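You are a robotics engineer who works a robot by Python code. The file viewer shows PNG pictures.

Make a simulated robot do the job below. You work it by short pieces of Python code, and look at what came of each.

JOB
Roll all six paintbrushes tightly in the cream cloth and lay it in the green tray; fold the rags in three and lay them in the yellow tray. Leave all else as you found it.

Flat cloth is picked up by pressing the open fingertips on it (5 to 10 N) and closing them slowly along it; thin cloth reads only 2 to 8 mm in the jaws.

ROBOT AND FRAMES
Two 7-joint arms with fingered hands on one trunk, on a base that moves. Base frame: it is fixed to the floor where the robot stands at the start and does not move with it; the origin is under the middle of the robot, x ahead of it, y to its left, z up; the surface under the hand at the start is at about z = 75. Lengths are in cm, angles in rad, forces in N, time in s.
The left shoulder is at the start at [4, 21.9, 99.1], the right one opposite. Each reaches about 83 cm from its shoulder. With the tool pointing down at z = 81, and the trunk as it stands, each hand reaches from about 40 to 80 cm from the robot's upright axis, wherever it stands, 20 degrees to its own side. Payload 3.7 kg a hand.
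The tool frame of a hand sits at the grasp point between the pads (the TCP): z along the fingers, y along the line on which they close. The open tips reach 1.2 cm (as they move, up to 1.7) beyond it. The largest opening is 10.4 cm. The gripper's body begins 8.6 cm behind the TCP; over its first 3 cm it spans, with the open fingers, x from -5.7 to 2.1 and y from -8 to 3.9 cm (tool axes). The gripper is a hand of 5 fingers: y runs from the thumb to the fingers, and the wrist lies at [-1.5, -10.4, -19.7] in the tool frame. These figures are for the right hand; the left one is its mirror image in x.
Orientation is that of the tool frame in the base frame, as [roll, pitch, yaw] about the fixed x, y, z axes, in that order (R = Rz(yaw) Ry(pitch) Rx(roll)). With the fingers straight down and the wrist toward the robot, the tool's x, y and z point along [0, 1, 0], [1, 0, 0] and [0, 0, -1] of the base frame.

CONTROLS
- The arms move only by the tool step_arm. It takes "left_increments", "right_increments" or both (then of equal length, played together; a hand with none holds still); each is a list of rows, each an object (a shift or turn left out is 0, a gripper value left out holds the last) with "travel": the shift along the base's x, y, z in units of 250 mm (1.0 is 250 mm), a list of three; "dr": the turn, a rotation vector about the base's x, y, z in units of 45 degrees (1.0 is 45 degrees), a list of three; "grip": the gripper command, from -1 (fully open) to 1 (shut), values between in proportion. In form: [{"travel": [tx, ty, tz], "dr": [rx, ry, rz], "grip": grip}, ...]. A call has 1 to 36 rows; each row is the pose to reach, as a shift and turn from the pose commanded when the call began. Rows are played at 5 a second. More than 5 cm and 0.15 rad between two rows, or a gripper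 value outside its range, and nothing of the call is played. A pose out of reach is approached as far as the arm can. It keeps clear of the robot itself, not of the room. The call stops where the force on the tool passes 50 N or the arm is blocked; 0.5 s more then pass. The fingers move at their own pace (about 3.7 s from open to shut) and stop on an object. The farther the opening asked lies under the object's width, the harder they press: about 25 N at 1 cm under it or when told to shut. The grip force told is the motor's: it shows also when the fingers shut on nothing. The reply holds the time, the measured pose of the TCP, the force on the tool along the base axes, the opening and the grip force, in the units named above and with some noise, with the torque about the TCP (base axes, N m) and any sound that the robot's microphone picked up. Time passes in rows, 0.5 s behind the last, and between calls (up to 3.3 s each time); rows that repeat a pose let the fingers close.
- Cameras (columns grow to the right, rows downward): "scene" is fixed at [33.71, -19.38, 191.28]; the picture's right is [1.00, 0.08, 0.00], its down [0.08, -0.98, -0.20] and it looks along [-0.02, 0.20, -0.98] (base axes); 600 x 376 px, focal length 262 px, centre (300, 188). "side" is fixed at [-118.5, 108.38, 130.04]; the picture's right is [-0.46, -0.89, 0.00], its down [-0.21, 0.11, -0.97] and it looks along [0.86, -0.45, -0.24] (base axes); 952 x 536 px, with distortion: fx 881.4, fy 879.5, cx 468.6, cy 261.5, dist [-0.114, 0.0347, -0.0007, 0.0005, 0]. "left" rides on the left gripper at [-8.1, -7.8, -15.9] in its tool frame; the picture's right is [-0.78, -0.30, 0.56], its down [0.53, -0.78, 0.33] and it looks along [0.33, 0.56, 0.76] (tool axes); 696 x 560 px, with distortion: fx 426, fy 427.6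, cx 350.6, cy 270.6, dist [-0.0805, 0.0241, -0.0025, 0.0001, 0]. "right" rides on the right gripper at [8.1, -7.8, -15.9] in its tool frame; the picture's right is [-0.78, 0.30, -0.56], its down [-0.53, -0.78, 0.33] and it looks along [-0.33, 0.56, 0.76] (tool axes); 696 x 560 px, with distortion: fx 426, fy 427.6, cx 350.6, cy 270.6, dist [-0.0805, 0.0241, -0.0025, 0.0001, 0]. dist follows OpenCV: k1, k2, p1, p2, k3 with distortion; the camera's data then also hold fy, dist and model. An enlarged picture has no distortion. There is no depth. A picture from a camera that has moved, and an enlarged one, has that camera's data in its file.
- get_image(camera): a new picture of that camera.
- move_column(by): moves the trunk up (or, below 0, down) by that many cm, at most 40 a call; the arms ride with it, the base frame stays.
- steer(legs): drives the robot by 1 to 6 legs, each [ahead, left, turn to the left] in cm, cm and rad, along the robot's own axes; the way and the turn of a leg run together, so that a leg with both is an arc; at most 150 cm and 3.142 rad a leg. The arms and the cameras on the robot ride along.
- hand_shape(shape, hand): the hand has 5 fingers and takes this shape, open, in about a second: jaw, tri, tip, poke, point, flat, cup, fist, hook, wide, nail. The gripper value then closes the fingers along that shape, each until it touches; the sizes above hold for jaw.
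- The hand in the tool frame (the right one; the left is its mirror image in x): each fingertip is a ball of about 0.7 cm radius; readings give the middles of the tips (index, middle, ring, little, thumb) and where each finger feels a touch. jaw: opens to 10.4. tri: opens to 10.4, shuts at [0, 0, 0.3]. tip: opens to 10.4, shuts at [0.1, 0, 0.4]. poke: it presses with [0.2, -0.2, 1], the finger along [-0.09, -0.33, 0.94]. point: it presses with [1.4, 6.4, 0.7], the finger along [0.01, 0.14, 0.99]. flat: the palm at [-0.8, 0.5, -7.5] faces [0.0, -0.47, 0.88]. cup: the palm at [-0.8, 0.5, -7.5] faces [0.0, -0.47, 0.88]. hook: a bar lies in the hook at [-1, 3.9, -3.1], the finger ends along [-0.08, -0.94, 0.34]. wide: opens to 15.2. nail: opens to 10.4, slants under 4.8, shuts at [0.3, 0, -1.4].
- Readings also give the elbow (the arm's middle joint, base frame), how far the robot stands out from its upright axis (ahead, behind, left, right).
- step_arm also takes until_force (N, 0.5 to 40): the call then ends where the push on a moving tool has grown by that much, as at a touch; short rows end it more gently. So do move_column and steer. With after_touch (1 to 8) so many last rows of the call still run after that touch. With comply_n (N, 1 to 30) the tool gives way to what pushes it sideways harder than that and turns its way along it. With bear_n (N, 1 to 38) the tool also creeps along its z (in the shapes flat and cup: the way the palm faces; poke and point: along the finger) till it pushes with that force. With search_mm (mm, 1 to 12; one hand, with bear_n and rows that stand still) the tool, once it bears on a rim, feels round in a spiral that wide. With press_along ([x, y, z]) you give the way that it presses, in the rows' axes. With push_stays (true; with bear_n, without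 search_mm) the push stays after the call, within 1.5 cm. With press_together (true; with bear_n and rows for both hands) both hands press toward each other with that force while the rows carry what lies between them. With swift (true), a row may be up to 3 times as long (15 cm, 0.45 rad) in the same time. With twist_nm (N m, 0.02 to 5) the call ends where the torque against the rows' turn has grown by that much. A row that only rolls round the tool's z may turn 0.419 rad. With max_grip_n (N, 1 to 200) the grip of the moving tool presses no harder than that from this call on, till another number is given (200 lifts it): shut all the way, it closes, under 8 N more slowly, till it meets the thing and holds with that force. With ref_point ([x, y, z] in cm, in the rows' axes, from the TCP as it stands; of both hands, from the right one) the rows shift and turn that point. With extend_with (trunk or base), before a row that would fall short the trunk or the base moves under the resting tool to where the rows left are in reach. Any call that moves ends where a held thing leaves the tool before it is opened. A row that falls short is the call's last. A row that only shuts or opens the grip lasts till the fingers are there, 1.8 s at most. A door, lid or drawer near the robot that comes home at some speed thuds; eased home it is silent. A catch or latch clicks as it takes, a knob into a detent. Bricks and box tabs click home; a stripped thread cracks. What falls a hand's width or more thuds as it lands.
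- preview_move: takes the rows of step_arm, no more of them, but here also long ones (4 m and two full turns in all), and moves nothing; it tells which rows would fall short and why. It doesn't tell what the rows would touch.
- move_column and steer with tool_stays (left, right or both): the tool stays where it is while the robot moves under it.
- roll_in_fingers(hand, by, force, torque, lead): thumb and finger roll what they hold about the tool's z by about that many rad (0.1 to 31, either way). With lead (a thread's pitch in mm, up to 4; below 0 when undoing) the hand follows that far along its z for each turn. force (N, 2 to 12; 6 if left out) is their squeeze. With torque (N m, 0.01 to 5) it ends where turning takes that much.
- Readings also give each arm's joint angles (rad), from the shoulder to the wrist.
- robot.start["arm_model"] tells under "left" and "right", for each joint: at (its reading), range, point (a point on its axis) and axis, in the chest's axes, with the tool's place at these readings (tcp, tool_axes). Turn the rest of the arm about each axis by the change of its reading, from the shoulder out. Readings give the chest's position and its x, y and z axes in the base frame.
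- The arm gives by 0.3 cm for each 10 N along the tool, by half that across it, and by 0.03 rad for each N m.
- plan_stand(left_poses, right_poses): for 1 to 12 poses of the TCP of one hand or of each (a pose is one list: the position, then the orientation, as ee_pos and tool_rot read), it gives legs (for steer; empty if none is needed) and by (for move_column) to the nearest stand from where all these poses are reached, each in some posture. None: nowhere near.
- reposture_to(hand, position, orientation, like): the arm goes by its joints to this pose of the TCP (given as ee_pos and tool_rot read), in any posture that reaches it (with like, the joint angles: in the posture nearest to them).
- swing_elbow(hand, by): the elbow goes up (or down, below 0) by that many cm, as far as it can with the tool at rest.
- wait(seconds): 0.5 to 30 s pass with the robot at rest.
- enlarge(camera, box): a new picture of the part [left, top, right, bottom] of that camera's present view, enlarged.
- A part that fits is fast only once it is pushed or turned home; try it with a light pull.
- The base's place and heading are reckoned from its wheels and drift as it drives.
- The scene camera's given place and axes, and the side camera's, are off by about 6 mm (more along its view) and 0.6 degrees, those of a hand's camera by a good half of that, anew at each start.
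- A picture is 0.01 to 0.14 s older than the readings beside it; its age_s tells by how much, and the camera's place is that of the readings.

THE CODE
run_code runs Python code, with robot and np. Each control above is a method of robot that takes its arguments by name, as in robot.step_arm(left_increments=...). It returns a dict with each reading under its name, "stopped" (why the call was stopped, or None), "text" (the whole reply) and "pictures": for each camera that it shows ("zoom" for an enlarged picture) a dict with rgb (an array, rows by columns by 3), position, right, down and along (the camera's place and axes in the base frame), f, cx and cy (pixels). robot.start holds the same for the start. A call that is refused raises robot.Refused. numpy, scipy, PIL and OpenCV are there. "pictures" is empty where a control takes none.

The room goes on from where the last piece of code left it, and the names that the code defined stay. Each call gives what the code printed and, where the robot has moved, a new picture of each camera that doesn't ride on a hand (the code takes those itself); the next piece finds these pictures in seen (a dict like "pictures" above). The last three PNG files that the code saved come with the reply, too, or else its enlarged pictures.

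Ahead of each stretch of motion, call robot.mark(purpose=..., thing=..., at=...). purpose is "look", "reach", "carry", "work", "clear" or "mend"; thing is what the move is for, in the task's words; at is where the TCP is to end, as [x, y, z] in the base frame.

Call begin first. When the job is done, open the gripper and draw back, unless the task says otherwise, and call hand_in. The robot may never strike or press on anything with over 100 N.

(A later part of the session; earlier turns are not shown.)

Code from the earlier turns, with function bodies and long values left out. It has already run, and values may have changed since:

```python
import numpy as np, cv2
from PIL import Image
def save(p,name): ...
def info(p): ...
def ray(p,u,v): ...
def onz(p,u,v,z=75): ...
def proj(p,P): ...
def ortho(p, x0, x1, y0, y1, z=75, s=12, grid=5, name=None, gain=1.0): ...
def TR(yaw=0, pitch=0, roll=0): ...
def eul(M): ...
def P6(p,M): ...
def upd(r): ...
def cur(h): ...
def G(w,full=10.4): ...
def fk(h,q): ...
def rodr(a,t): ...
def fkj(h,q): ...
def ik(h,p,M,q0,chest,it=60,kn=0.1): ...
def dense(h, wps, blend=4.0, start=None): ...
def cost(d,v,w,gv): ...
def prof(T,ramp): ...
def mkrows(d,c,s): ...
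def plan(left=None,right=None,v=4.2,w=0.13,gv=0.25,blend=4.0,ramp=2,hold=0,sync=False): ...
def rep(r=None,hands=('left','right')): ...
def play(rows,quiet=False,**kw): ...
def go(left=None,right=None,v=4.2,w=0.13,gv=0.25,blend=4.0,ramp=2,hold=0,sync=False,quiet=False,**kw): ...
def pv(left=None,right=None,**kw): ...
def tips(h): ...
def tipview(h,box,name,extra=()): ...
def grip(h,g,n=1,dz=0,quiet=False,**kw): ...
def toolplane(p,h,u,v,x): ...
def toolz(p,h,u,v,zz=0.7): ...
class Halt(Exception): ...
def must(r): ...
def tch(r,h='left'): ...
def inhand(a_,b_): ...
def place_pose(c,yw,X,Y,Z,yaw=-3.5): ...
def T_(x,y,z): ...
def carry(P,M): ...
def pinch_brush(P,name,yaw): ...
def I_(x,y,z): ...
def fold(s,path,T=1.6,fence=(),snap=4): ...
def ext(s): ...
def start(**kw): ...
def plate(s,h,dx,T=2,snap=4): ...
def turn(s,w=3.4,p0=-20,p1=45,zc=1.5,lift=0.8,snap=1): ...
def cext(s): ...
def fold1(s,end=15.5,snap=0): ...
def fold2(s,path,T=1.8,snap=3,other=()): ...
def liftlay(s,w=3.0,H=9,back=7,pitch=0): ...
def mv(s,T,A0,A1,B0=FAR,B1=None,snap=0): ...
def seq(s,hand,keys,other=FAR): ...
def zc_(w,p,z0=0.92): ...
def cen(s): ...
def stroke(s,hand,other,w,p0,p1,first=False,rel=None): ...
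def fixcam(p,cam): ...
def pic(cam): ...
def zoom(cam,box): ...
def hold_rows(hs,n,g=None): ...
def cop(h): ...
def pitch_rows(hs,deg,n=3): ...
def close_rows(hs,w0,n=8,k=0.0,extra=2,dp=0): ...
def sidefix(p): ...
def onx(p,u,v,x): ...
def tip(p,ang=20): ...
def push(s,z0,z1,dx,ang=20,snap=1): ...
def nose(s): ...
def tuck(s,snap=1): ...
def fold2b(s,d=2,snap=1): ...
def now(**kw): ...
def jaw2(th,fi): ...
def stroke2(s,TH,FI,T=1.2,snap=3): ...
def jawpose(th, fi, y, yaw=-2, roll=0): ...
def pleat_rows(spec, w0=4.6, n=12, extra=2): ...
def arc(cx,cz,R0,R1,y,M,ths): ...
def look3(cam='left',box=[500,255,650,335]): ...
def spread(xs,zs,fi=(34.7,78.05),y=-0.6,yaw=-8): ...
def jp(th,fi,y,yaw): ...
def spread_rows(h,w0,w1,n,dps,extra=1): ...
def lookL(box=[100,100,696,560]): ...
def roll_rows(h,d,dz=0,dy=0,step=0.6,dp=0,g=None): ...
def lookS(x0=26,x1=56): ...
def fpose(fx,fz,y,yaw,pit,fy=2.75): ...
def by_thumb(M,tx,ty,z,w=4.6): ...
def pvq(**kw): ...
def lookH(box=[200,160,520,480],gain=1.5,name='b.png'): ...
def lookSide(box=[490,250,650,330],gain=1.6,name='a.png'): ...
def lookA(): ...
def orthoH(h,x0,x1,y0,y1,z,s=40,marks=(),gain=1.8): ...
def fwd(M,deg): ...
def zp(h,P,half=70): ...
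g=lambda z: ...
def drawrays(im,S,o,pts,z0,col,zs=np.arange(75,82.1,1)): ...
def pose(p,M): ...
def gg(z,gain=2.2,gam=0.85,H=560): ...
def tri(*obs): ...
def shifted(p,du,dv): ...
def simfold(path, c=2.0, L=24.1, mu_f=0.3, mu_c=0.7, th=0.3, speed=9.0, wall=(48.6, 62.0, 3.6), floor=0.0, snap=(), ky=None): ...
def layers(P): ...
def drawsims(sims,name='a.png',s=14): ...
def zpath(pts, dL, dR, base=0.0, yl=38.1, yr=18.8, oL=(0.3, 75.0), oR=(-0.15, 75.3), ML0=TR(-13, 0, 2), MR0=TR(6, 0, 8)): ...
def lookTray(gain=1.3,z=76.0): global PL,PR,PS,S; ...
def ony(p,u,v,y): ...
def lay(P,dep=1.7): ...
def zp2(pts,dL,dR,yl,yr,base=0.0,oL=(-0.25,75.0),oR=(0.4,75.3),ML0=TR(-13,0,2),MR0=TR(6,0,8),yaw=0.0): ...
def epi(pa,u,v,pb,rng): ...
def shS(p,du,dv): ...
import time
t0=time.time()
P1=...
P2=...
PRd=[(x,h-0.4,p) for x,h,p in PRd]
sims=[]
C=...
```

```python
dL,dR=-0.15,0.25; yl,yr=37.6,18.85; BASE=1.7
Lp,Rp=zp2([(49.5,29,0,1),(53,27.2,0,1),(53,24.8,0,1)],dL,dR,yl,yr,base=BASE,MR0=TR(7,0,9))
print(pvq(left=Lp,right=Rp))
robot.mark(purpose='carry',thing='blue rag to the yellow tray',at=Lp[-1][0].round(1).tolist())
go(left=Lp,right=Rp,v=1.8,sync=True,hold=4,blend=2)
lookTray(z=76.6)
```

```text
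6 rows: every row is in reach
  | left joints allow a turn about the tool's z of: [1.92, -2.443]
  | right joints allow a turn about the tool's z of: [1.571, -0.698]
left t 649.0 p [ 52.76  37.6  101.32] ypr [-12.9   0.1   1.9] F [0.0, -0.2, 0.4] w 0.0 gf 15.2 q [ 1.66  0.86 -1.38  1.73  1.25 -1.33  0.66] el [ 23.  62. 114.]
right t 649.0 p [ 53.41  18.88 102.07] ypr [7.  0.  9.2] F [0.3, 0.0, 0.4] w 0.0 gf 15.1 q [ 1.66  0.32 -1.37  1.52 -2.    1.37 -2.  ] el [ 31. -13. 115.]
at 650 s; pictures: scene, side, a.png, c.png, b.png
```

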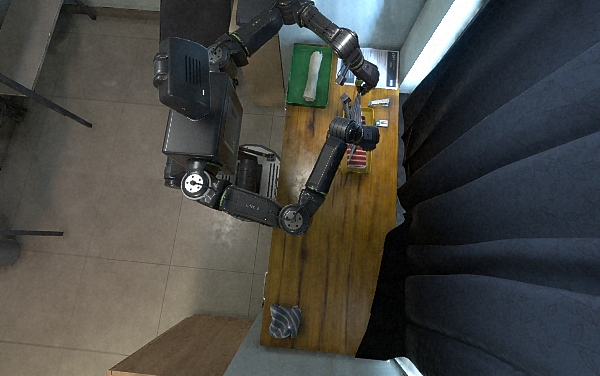

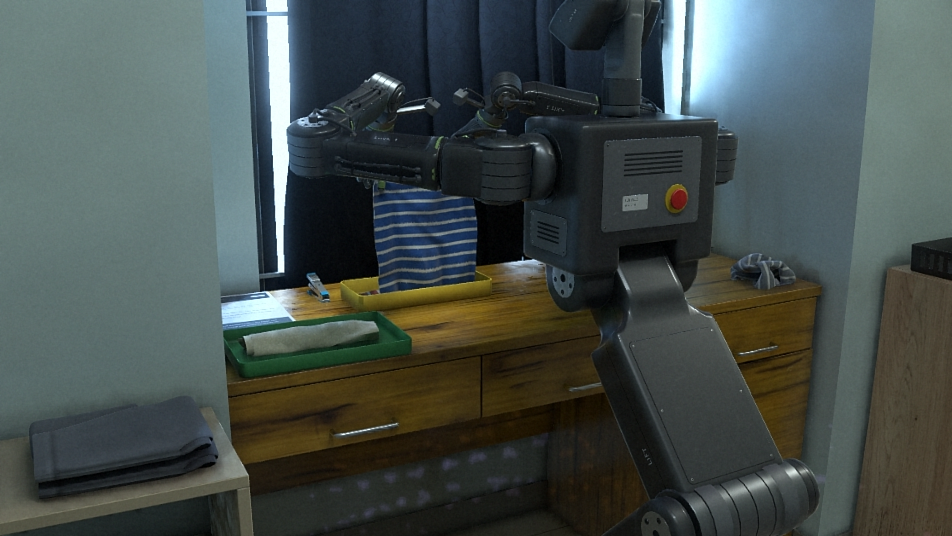

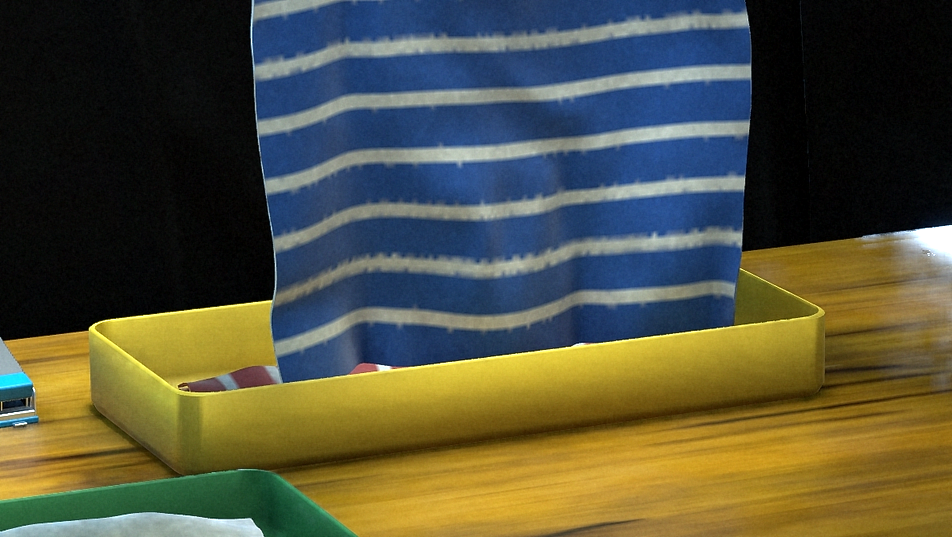

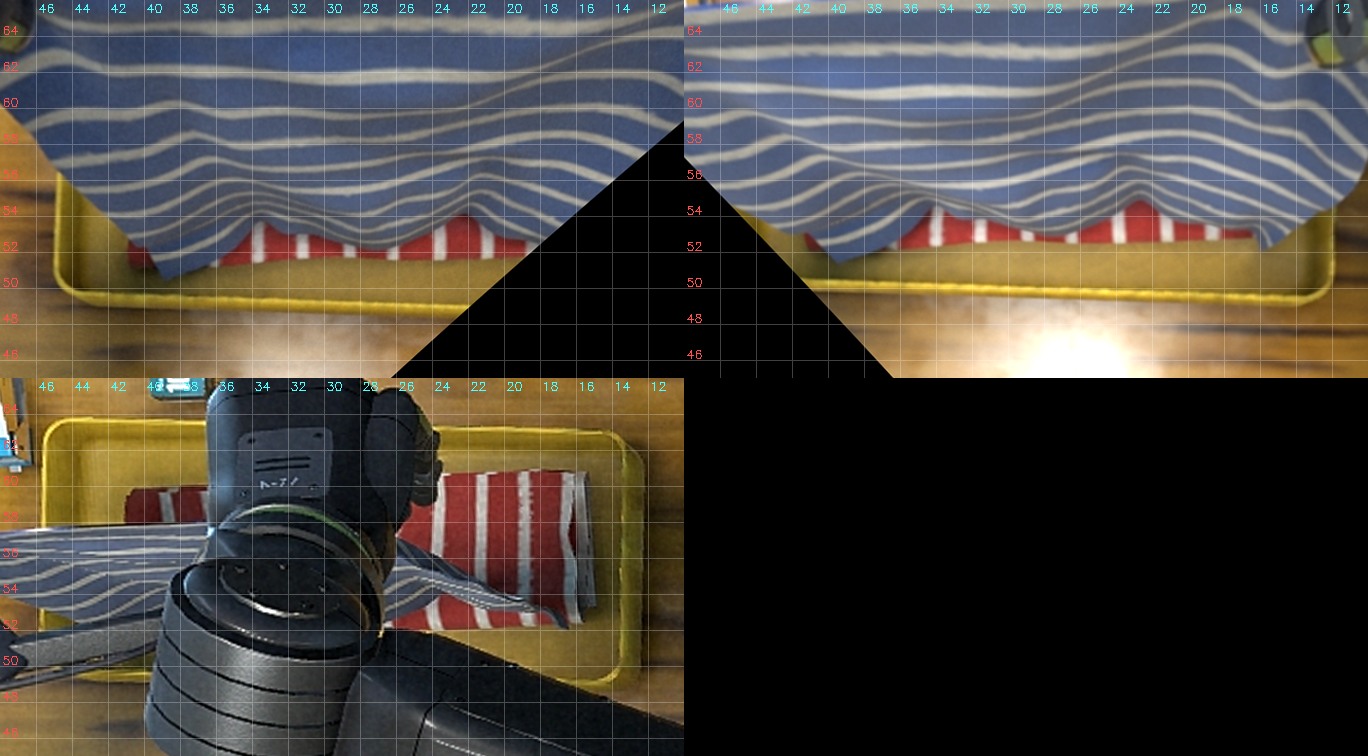

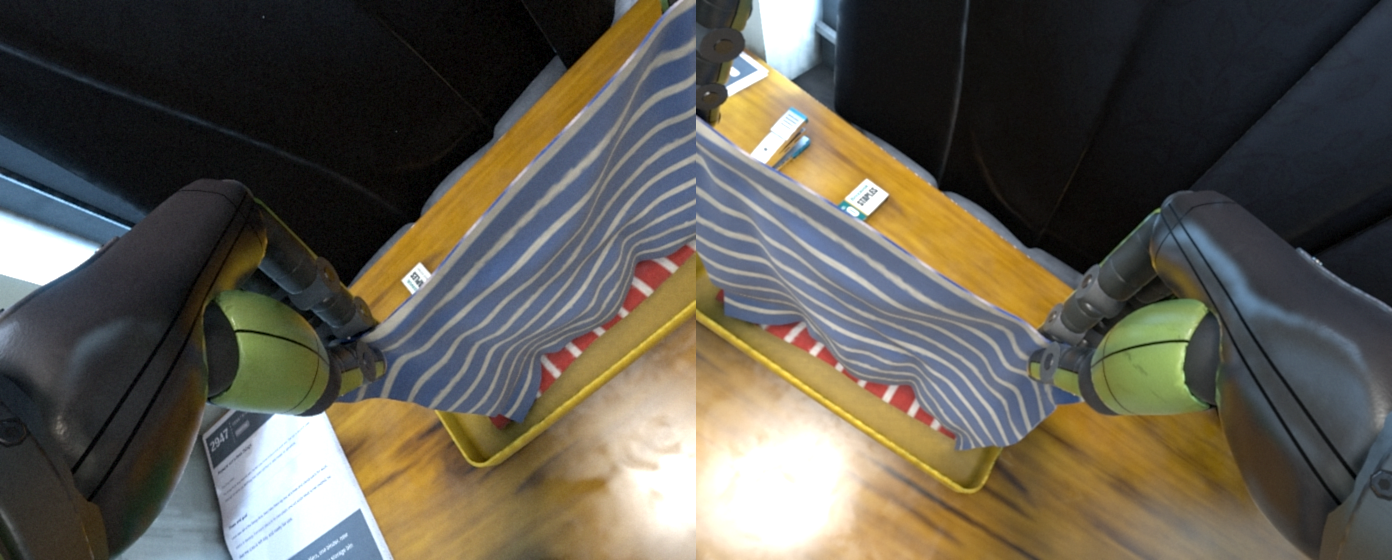

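```python
MRb=TR(7,0,9)
Lp,Rp=zp2([(53,24.0,0,1),(54.3,22.9,0,1),(61.0,16.6,0,1)],dL,dR,yl,yr,base=BASE,MR0=MRb)
print(pvq(left=Lp,right=Rp))
robot.mark(purpose='work',thing='blue rag, folded in three into the yellow tray',at=Lp[-1][0].round(1).tolist())
go(left=Lp,right=Rp,v=1.3,sync=True,hold=1,blend=1)
lookTray(z=76.6)
```

```text
5 rows: every row is in reach
  | left joints allow a turn about the tool's z of: [1.222, -1.92]
  | right joints allow a turn about the tool's z of: [1.047, -0.524]
left t 653.5 p [60.73 37.62 93.14] ypr [-12.9   0.1   1.9] F [0.0, -0.4, 0.6] w 0.0 gf 15.1 q [ 1.53  0.7  -1.44  1.39  1.18 -1.1   0.52] el [ 27.  58. 110.]
right t 653.5 p [61.38 18.86 93.79] ypr [ 7.  -0.1  9.1] F [0.1, 0.1, 0.5] w 0.0 gf 15.1 q [ 1.53  0.2  -1.44  1.15 -2.06  1.13 -2.2 ] el [ 32.  -9. 111.]
at 654 s; pictures: scene, side, a.png, c.png, b.png
```

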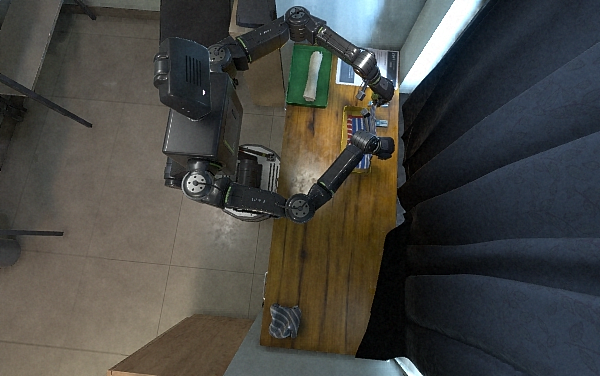

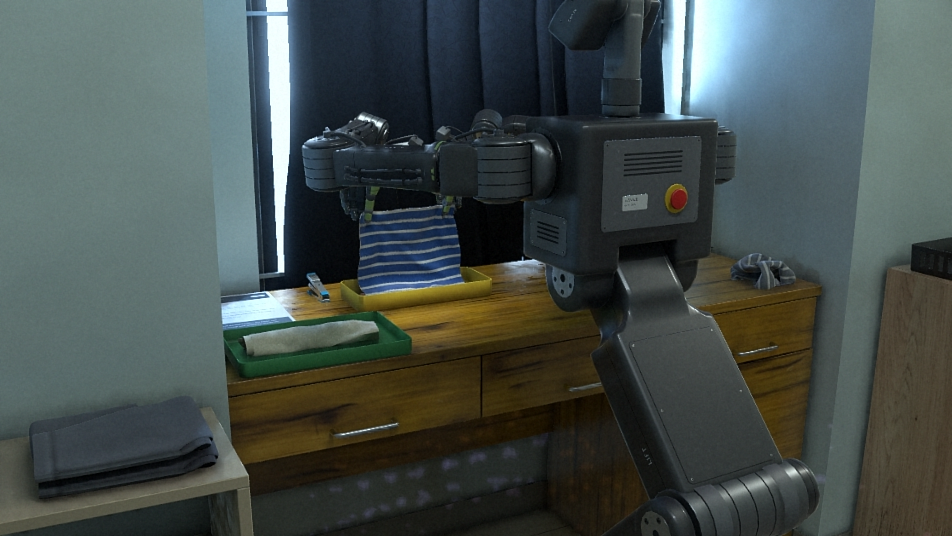

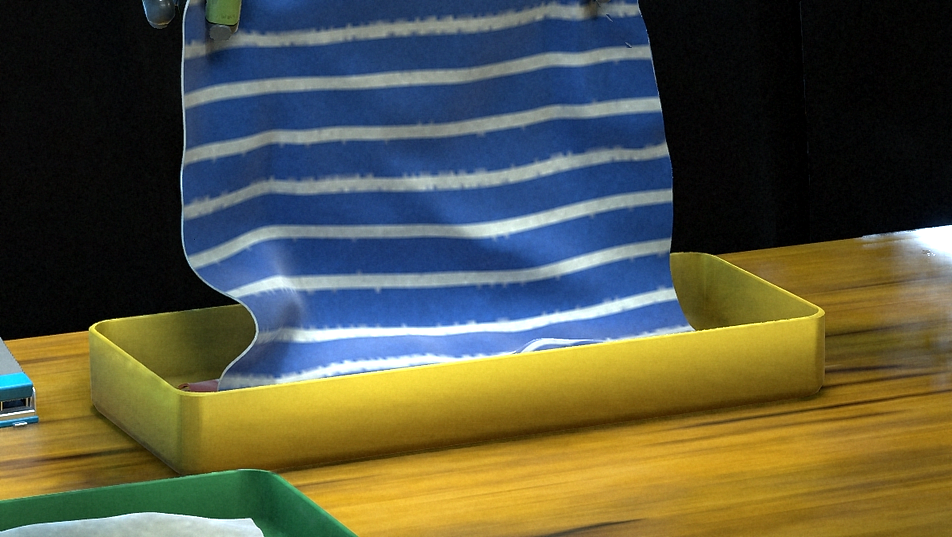

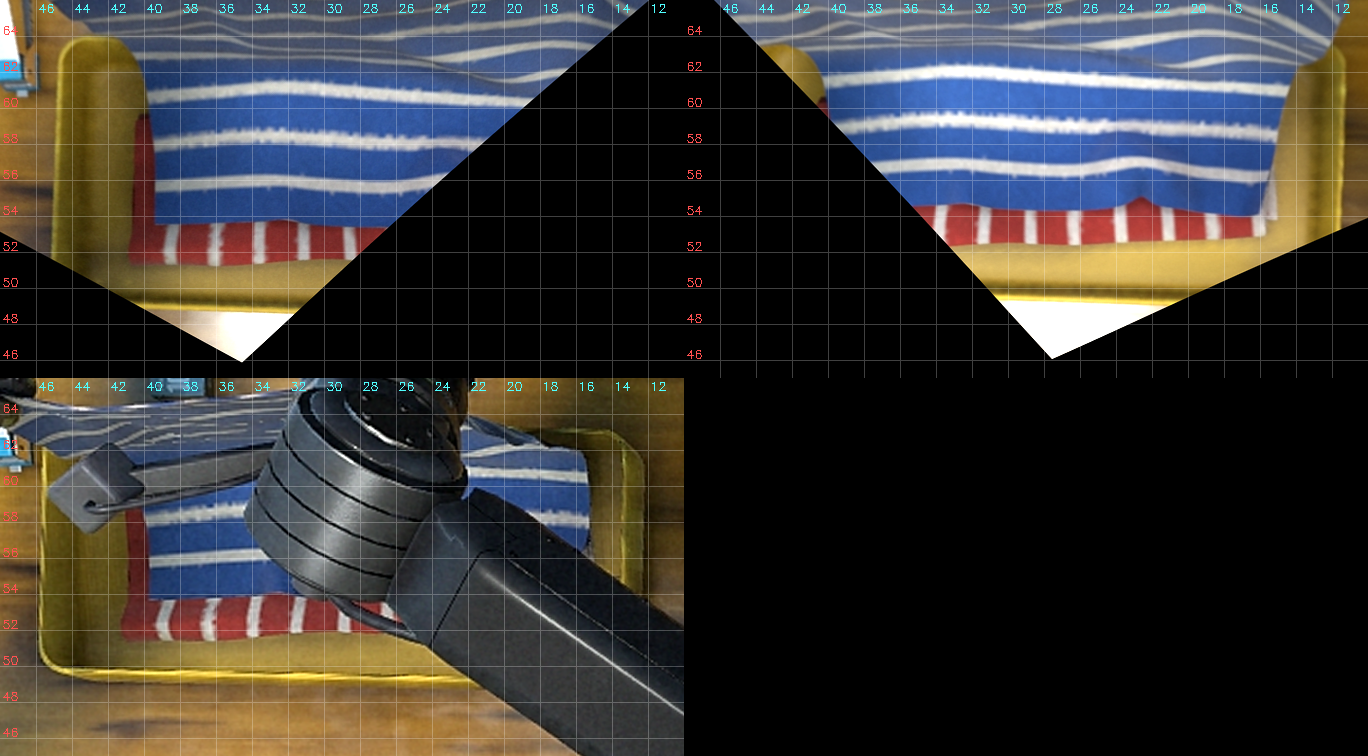

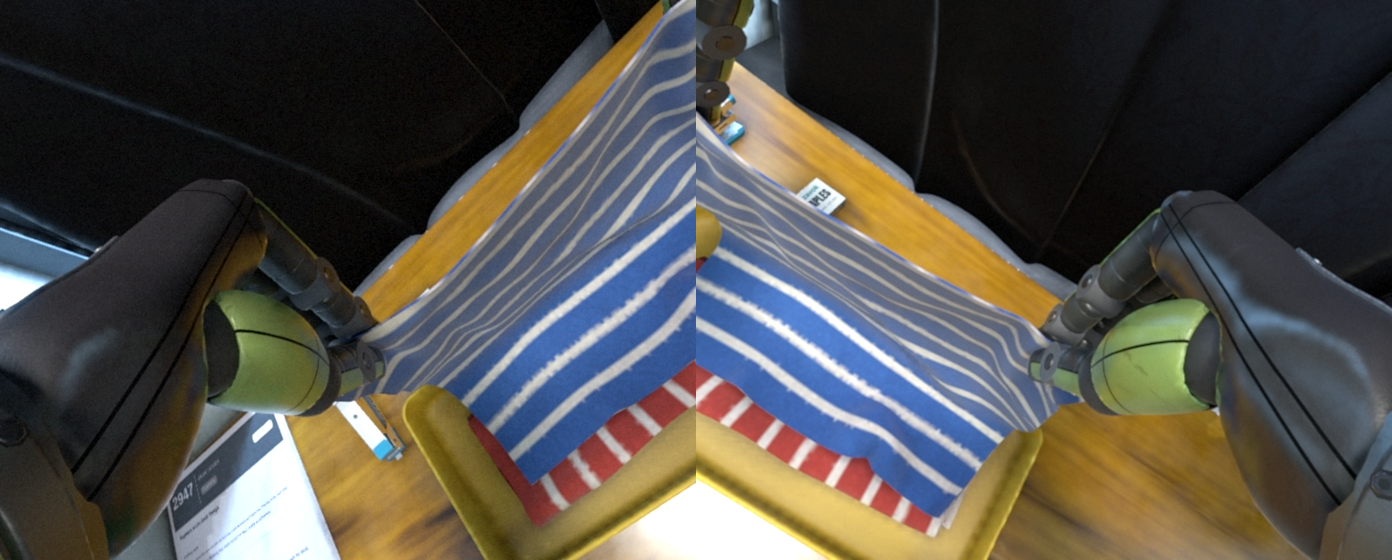

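```python
sims=[]
B0=[(53.9,24.0,0),(55.6,22.9,0),(61.0,16.6,0)]
C=[[(61.2,15.0,0),(57.4,13.4,0),(51.3,7.6,0),(51.4,6.4,0),(55.0,4.9,5),(58.4,2.4,12)],
   [(60.6,15.0,0),(57.0,13.4,0),(51.0,7.6,0),(51.1,6.4,0),(54.8,4.9,5),(58.2,2.4,12)],
   [(60.4,15.4,0),(56.8,13.7,0),(51.0,7.6,0),(51.1,6.2,0),(54.8,4.7,5),(58.2,2.4,12)]]
for r_ in C:
    pth=B0+r_
    for c,L_ in((1.4,23.5),(1.2,23.2),(1.6,23.5)):
        sn=simfold(pth,c=c,L=L_,mu_f=0.9,wall=(49.3,62.9,2.3),snap=(2,3,5,6,7))
        print(c,L_,lay(sn[-1],24.7-L_))
        if c==1.4: sims.append((sn,np.array(pth)[:,:2]))
    print()
drawsims(sims)
```

```text
1.4 23.5 e0 53.6 f1 60.9 f2 54.4 | s 10.3 7.3 7.1 | hmax 1.7
1.2 23.2 e0 54.0 f1 60.6 f2 53.9 | s 9.4 8.0 7.3 | hmax 1.8
1.6 23.5 e0 53.5 f1 61.4 f2 53.4 | s 8.1 8.8 7.8 | hmax 1.7

1.4 23.5 e0 53.6 f1 60.8 f2 54.1 | s 10.3 7.3 7.1 | hmax 1.7
1.2 23.2 e0 54.1 f1 60.2 f2 53.4 | s 9.4 7.2 8.0 | hmax 2.0
1.6 23.5 e0 53.6 f1 61.3 f2 53.2 | s 8.1 8.8 7.8 | hmax 1.7

1.4 23.5 e0 53.6 f1 60.8 f2 54.0 | s 10.3 7.3 7.1 | hmax 1.7
1.2 23.2 e0 54.1 f1 60.2 f2 53.4 | s 9.4 7.3 8.0 | hmax 1.9
1.6 23.5 e0 53.6 f1 61.3 f2 53.2 | s 8.1 8.8 7.8 | hmax 1.7
at 654 s; pictures: a.png
```

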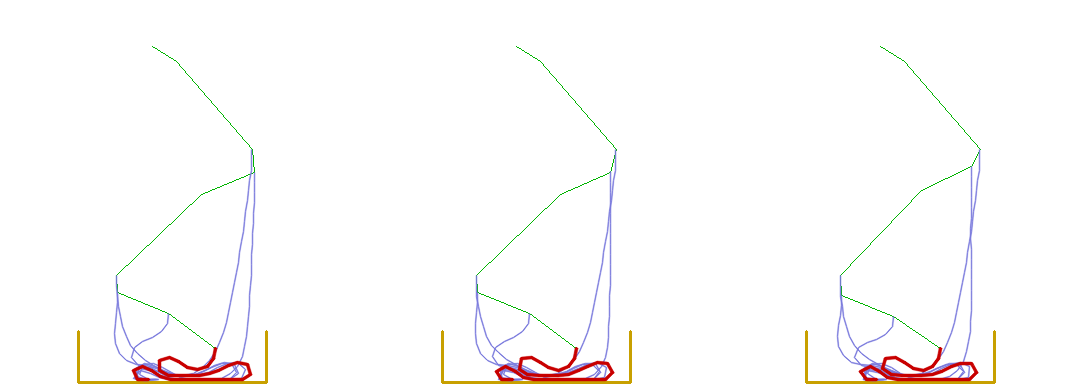

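```python
Lp,Rp=zp2([(60.6,15.0,0,1),(57.0,13.4,0,1),(51.0,7.6,0,0.7),(51.1,6.4,0,0.6)],dL,dR,yl,yr,base=BASE,MR0=MRb)
print(pvq(left=Lp,right=Rp))
go(left=Lp,right=Rp,v=1.3,sync=True,hold=1,blend=1)
lookTray(z=77.2)
```

```text
6 rows: every row is in reach
  | left joints allow a turn about the tool's z of: [3.142, -2.618]
  | right joints allow a turn about the tool's z of: [1.92, -0.698]
left t 658.1 p [50.75 37.58 83.  ] ypr [-12.9  -0.2   2.3] F [-0.1, -0.2, 0.7] w 0.0 gf 15.2 q [ 1.32  0.91 -1.52  1.83  0.87 -1.03  0.86] el [ 22.  63. 106.]
right t 658.1 p [51.66 18.81 83.62] ypr [7.1 0.  8.6] F [0.3, 0.1, 0.5] w 0.0 gf 15.2 q [ 1.37  0.35 -1.57  1.61 -2.34  1.15 -1.82] el [ 31. -14. 105.]
at 658 s; pictures: scene, side, a.png, c.png, b.png
```

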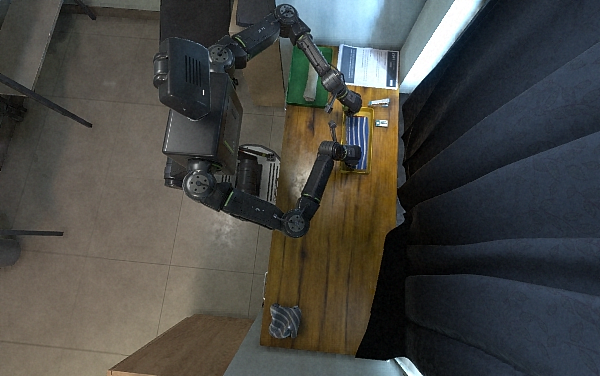

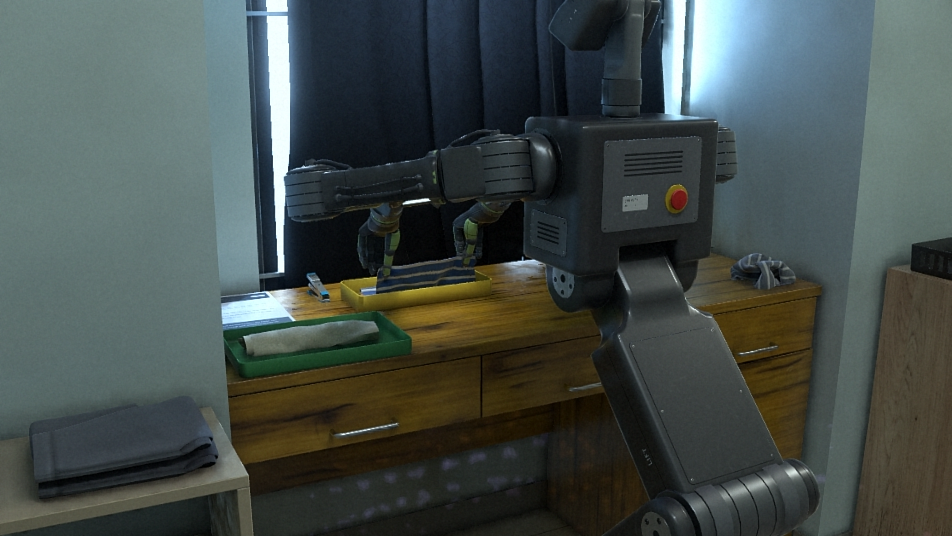

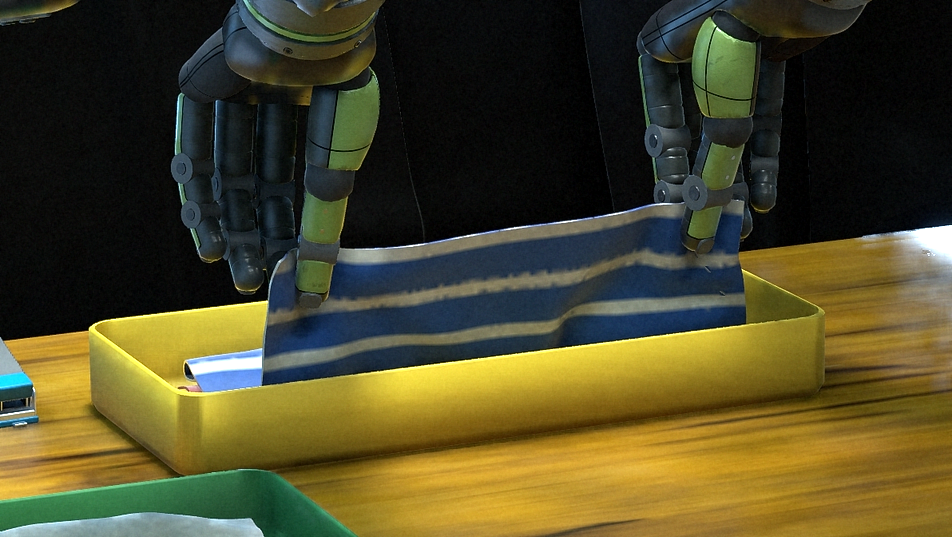

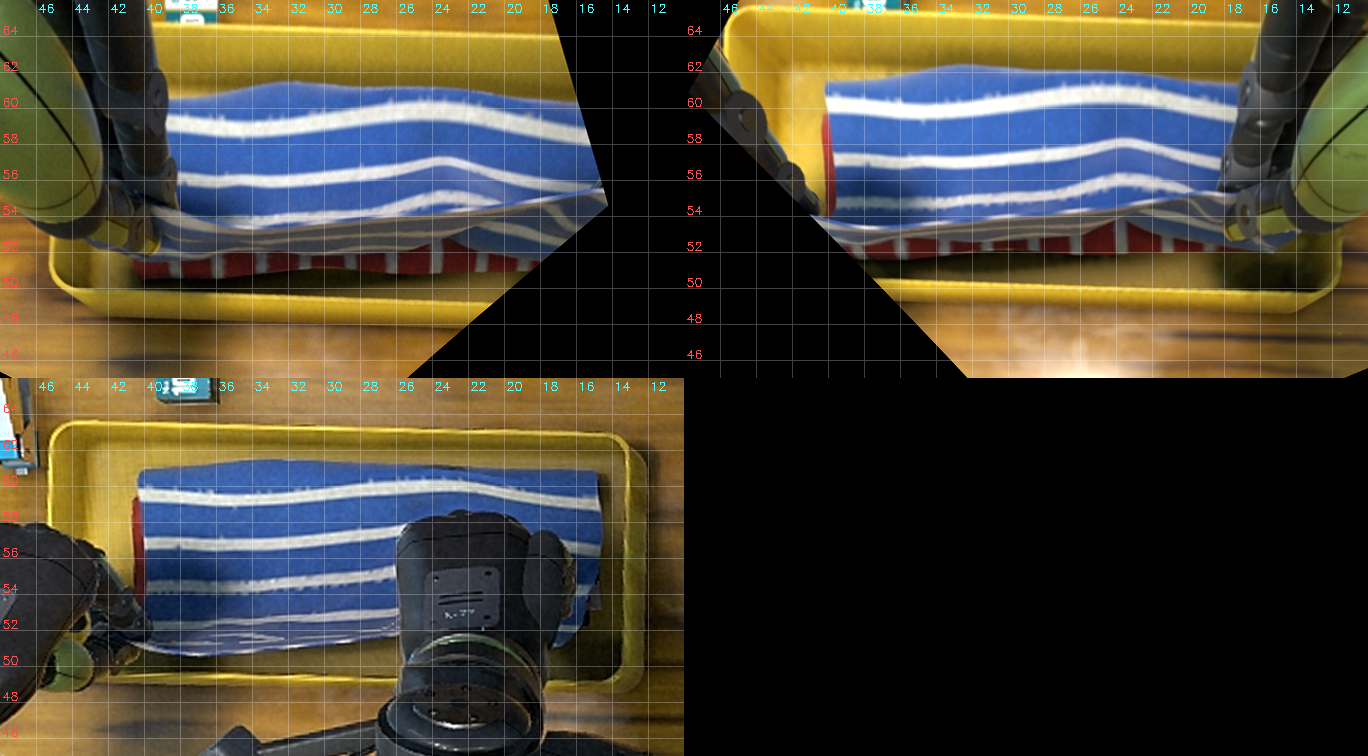

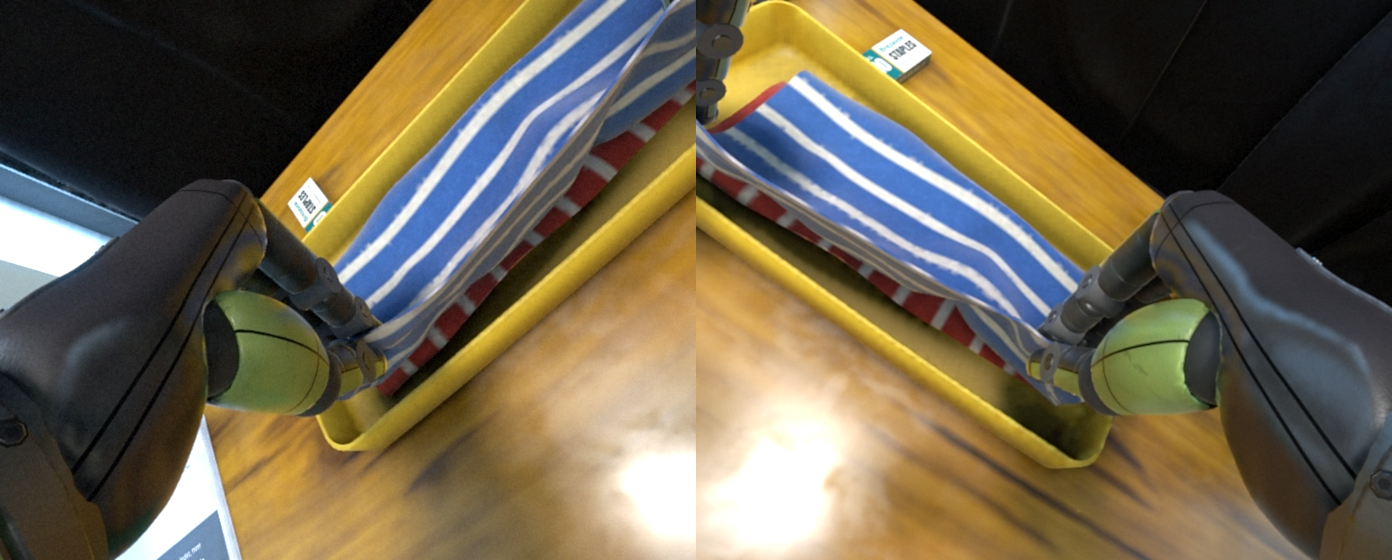

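```python
Lp,Rp=zp2([(54.8,4.9,5,0.3),(58.2,2.6,14,0.0)],dL,dR,yl+0.1,yr-0.1,base=BASE,MR0=MRb)
print(pvq(left=Lp,right=Rp))
go(left=Lp,right=Rp,v=1.2,sync=True,hold=1,blend=1)
lookTray(z=77.6)
```

```text
5 rows: every row is in reach
  | left joints allow a turn about the tool's z of: [0.873, -1.571]
  | right joints allow a turn about the tool's z of: [0.698, -0.349]
left t 660.8 p [57.84 37.72 79.29] ypr [-13.7  13.5  -1.3] F [0.4, 0.1, -0.1] w 0.0 gf 14.8 q [ 1.35  0.61 -1.52  1.2   1.28 -1.04  0.42] el [ 28.  56. 106.]
right t 660.8 p [58.88 18.79 79.53] ypr [ 7.  13.9 10.8] F [0.2, -0.1, 0.3] w 0.0 gf 15.5 q [ 1.34  0.11 -1.5   0.9  -1.93  1.05 -2.34] el [ 32.  -6. 104.]
at 661 s; pictures: scene, side, a.png, c.png, b.png
```

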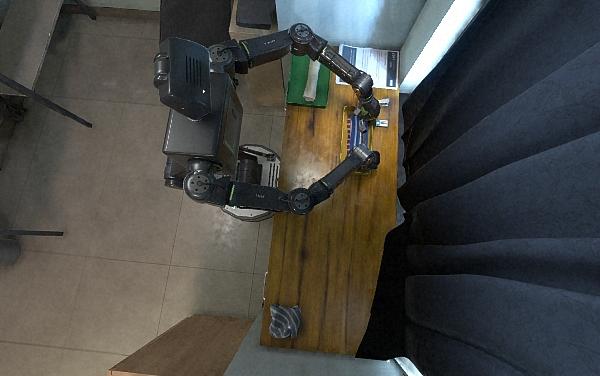

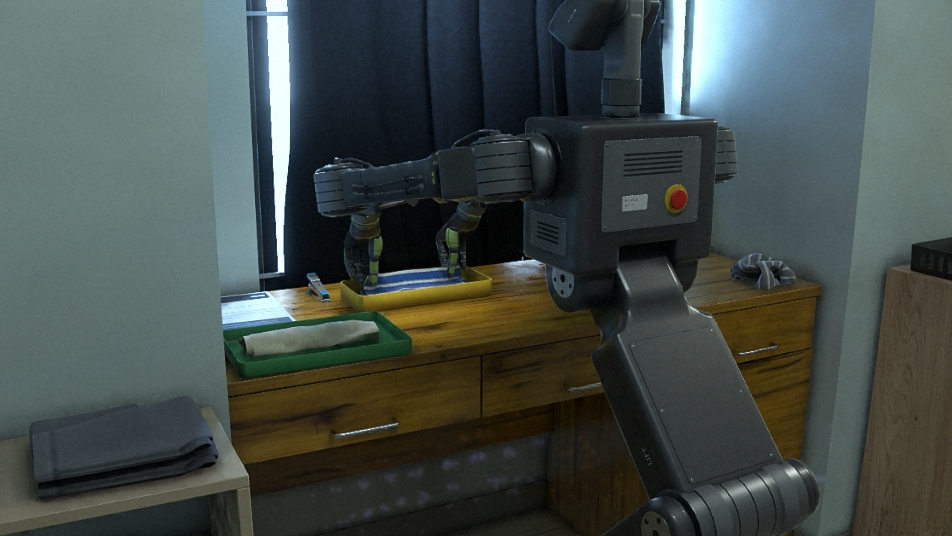

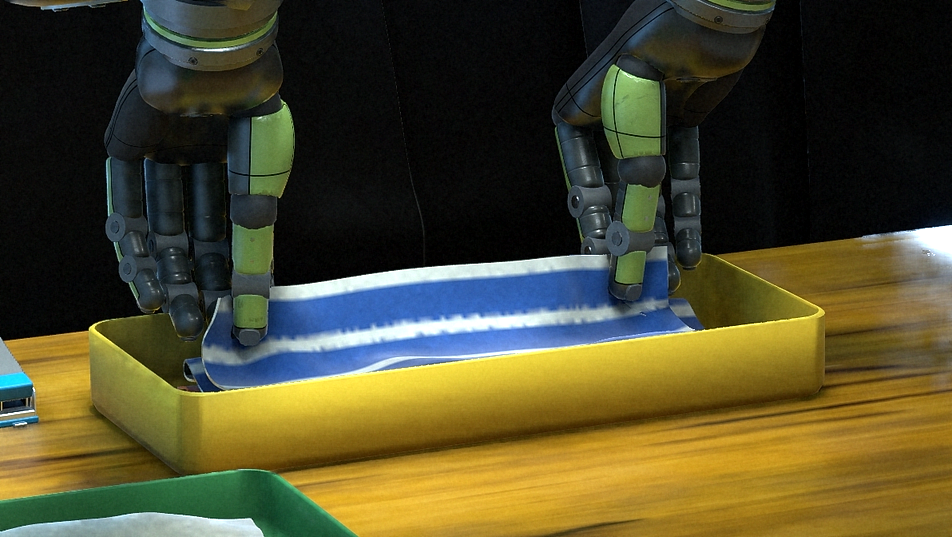

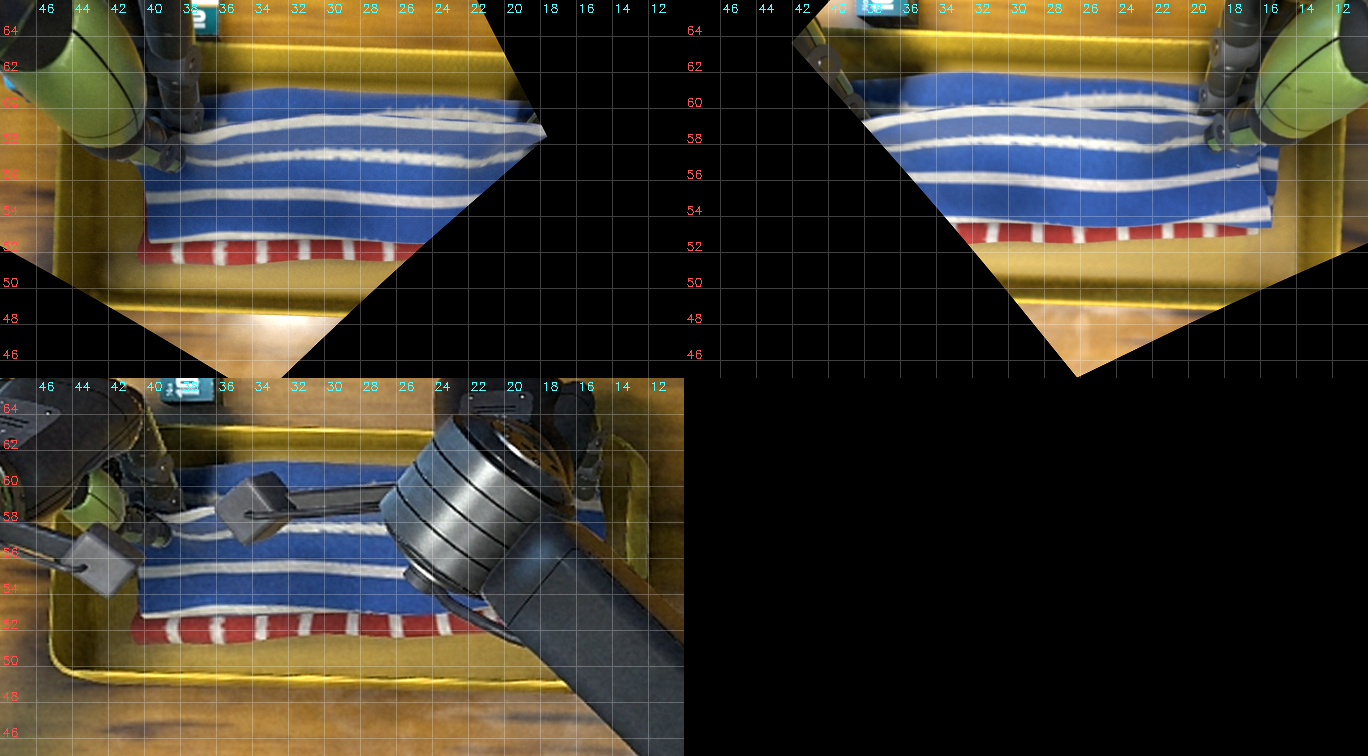

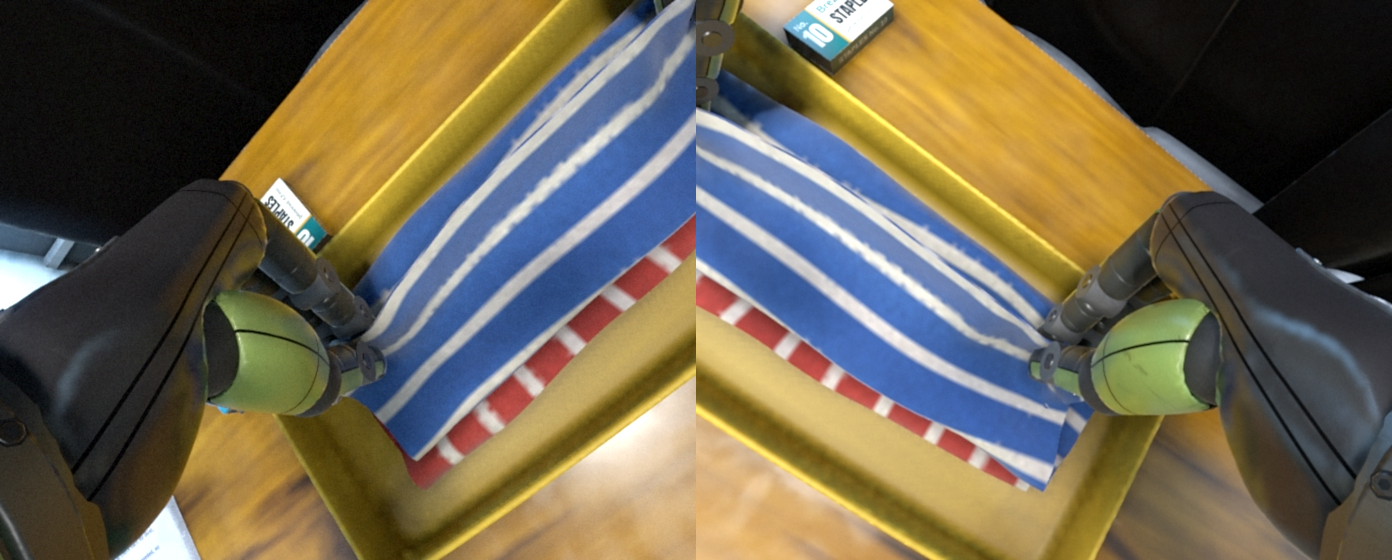

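```python
pl,Ml=cur('left'); pr,Mr=cur('right')
def rel(p,M,s): return [(p+[0.15,0,0.15],M,G(1.5)),(p+[0.9,0,1.0],M,G(1.7)),(p+[1.8,0,2.4],fwd(M,-3),G(1.8)),(p+[0.5,s*1.5,8],fwd(M,-14),G(2.6))]
Lp=rel(pl,Ml,1); Rp=rel(pr,Mr,-1)
print(pvq(left=Lp,right=Rp))
robot.mark(purpose='clear',thing='blue rag',at=Lp[-1][0].round(1).tolist())
go(left=Lp,right=Rp,v=1.2,gv=0.09,sync=True,blend=0.6)
lookTray(z=77.6)
```

```text
6 rows: every row is in reach
  | left joints allow a turn about the tool's z of: [1.396, -2.094]
  | right joints allow a turn about the tool's z of: [1.222, -0.524]
left t 664.8 p [58.33 39.15 87.37] ypr [-13.2   0.1   1.8] F [0.1, -0.4, 0.4] w 2.66 gf 0.0 q [ 1.44  0.79 -1.5   1.5   1.11 -1.    0.59] el [ 25.  60. 108.]
right t 664.8 p [59.37 17.18 87.55] ypr [6.8 0.1 9. ] F [0.3, 0.0, 0.4] w 2.72 gf 0.2 q [ 1.45  0.29 -1.53  1.29 -2.14  1.05 -2.08] el [ 32. -12. 108.]
at 665 s; pictures: scene, side, a.png, c.png, b.png
```

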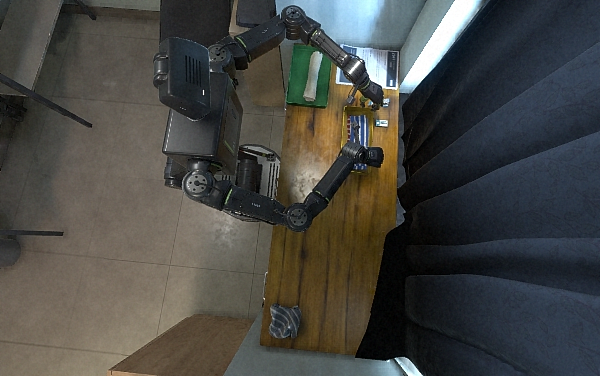

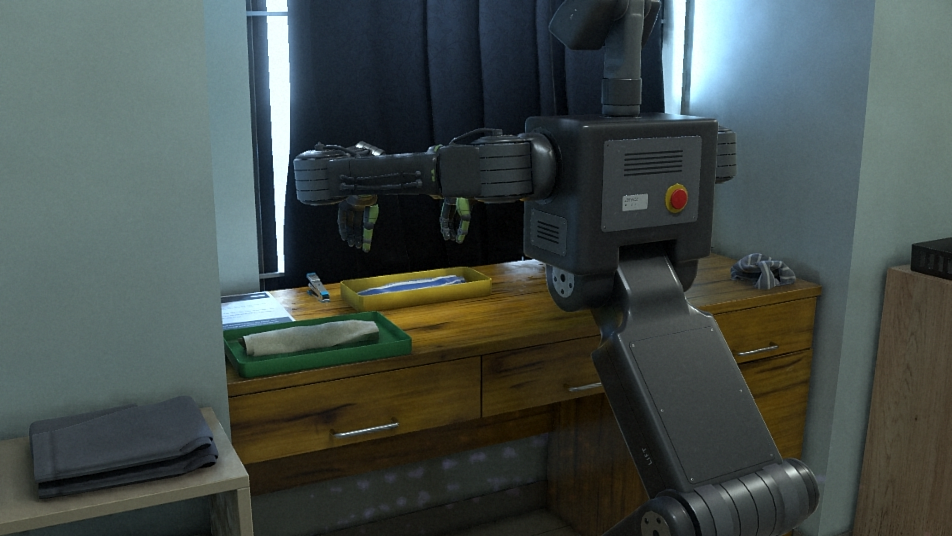

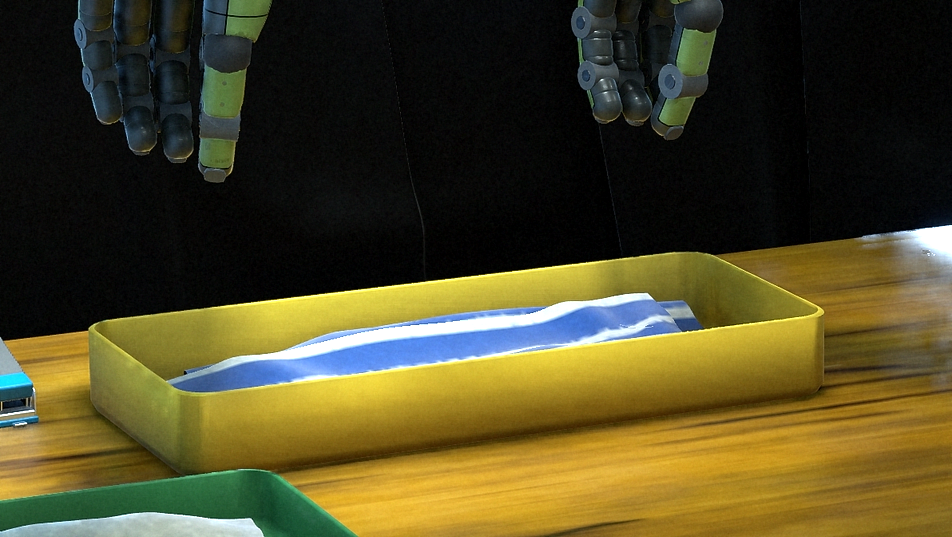

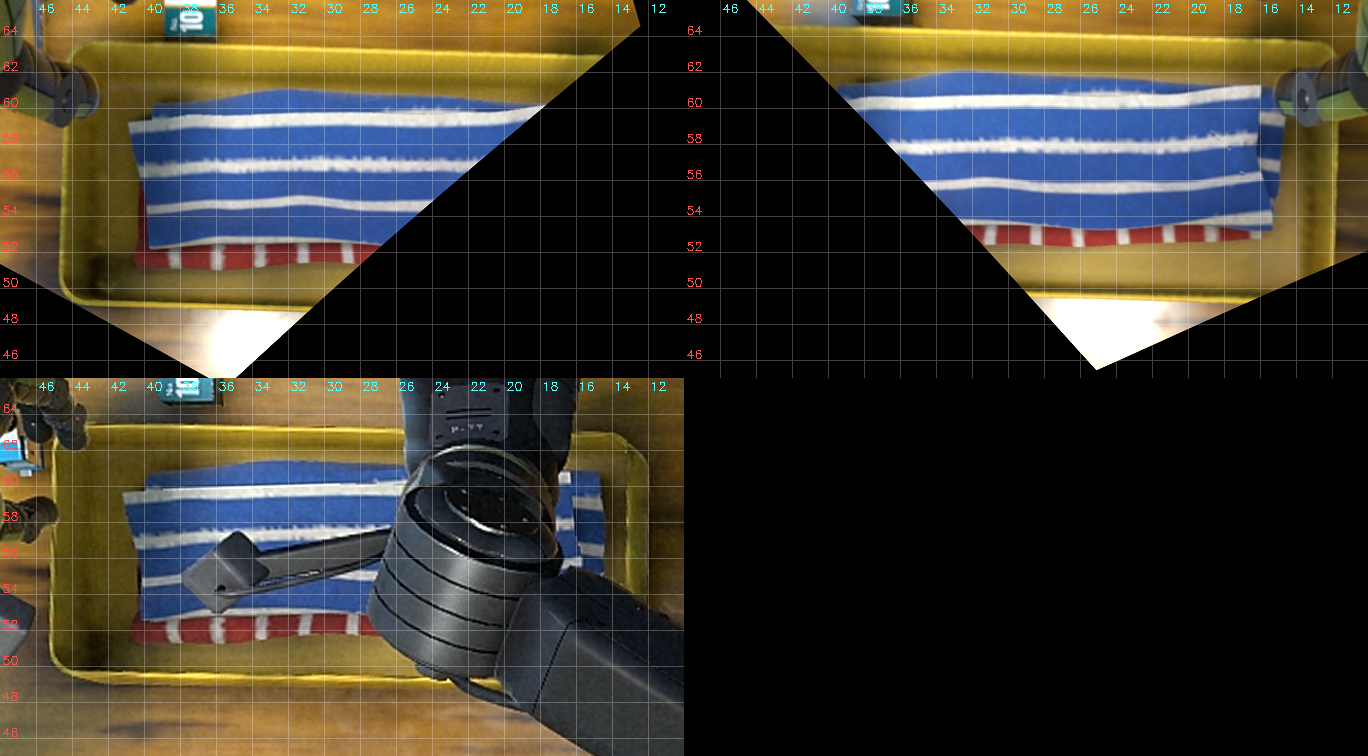

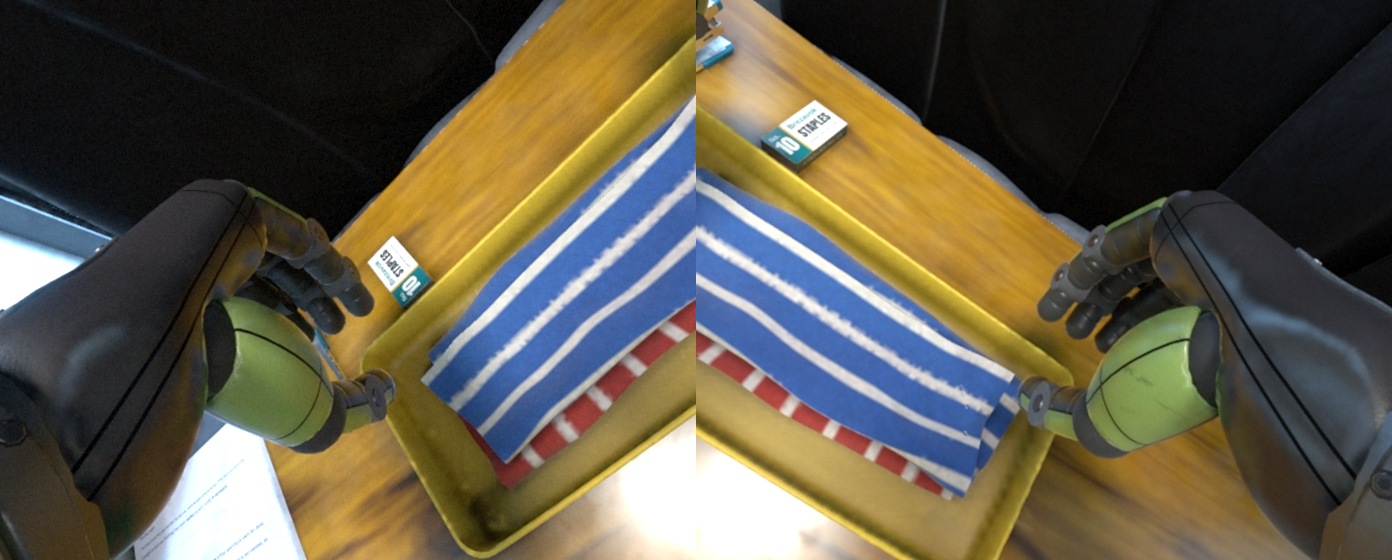

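```python
PS=zoom('scene',[256,292,320,350]); Image.fromarray(np.clip(np.asarray(PS['rgb']).astype(float)*1.7,0,255).astype(np.uint8)).resize((1200,752),Image.LANCZOS).save('c.png')
S=lookSide([715,235,815,305],2.4,'a.png')
c=ortho(PS,18,42,-64,-38,z=77,s=30,grid=2,gain=1.7); Image.fromarray(c).save('b.png')
```

```text
at 665 s; pictures: c.png, a.png, b.png
```

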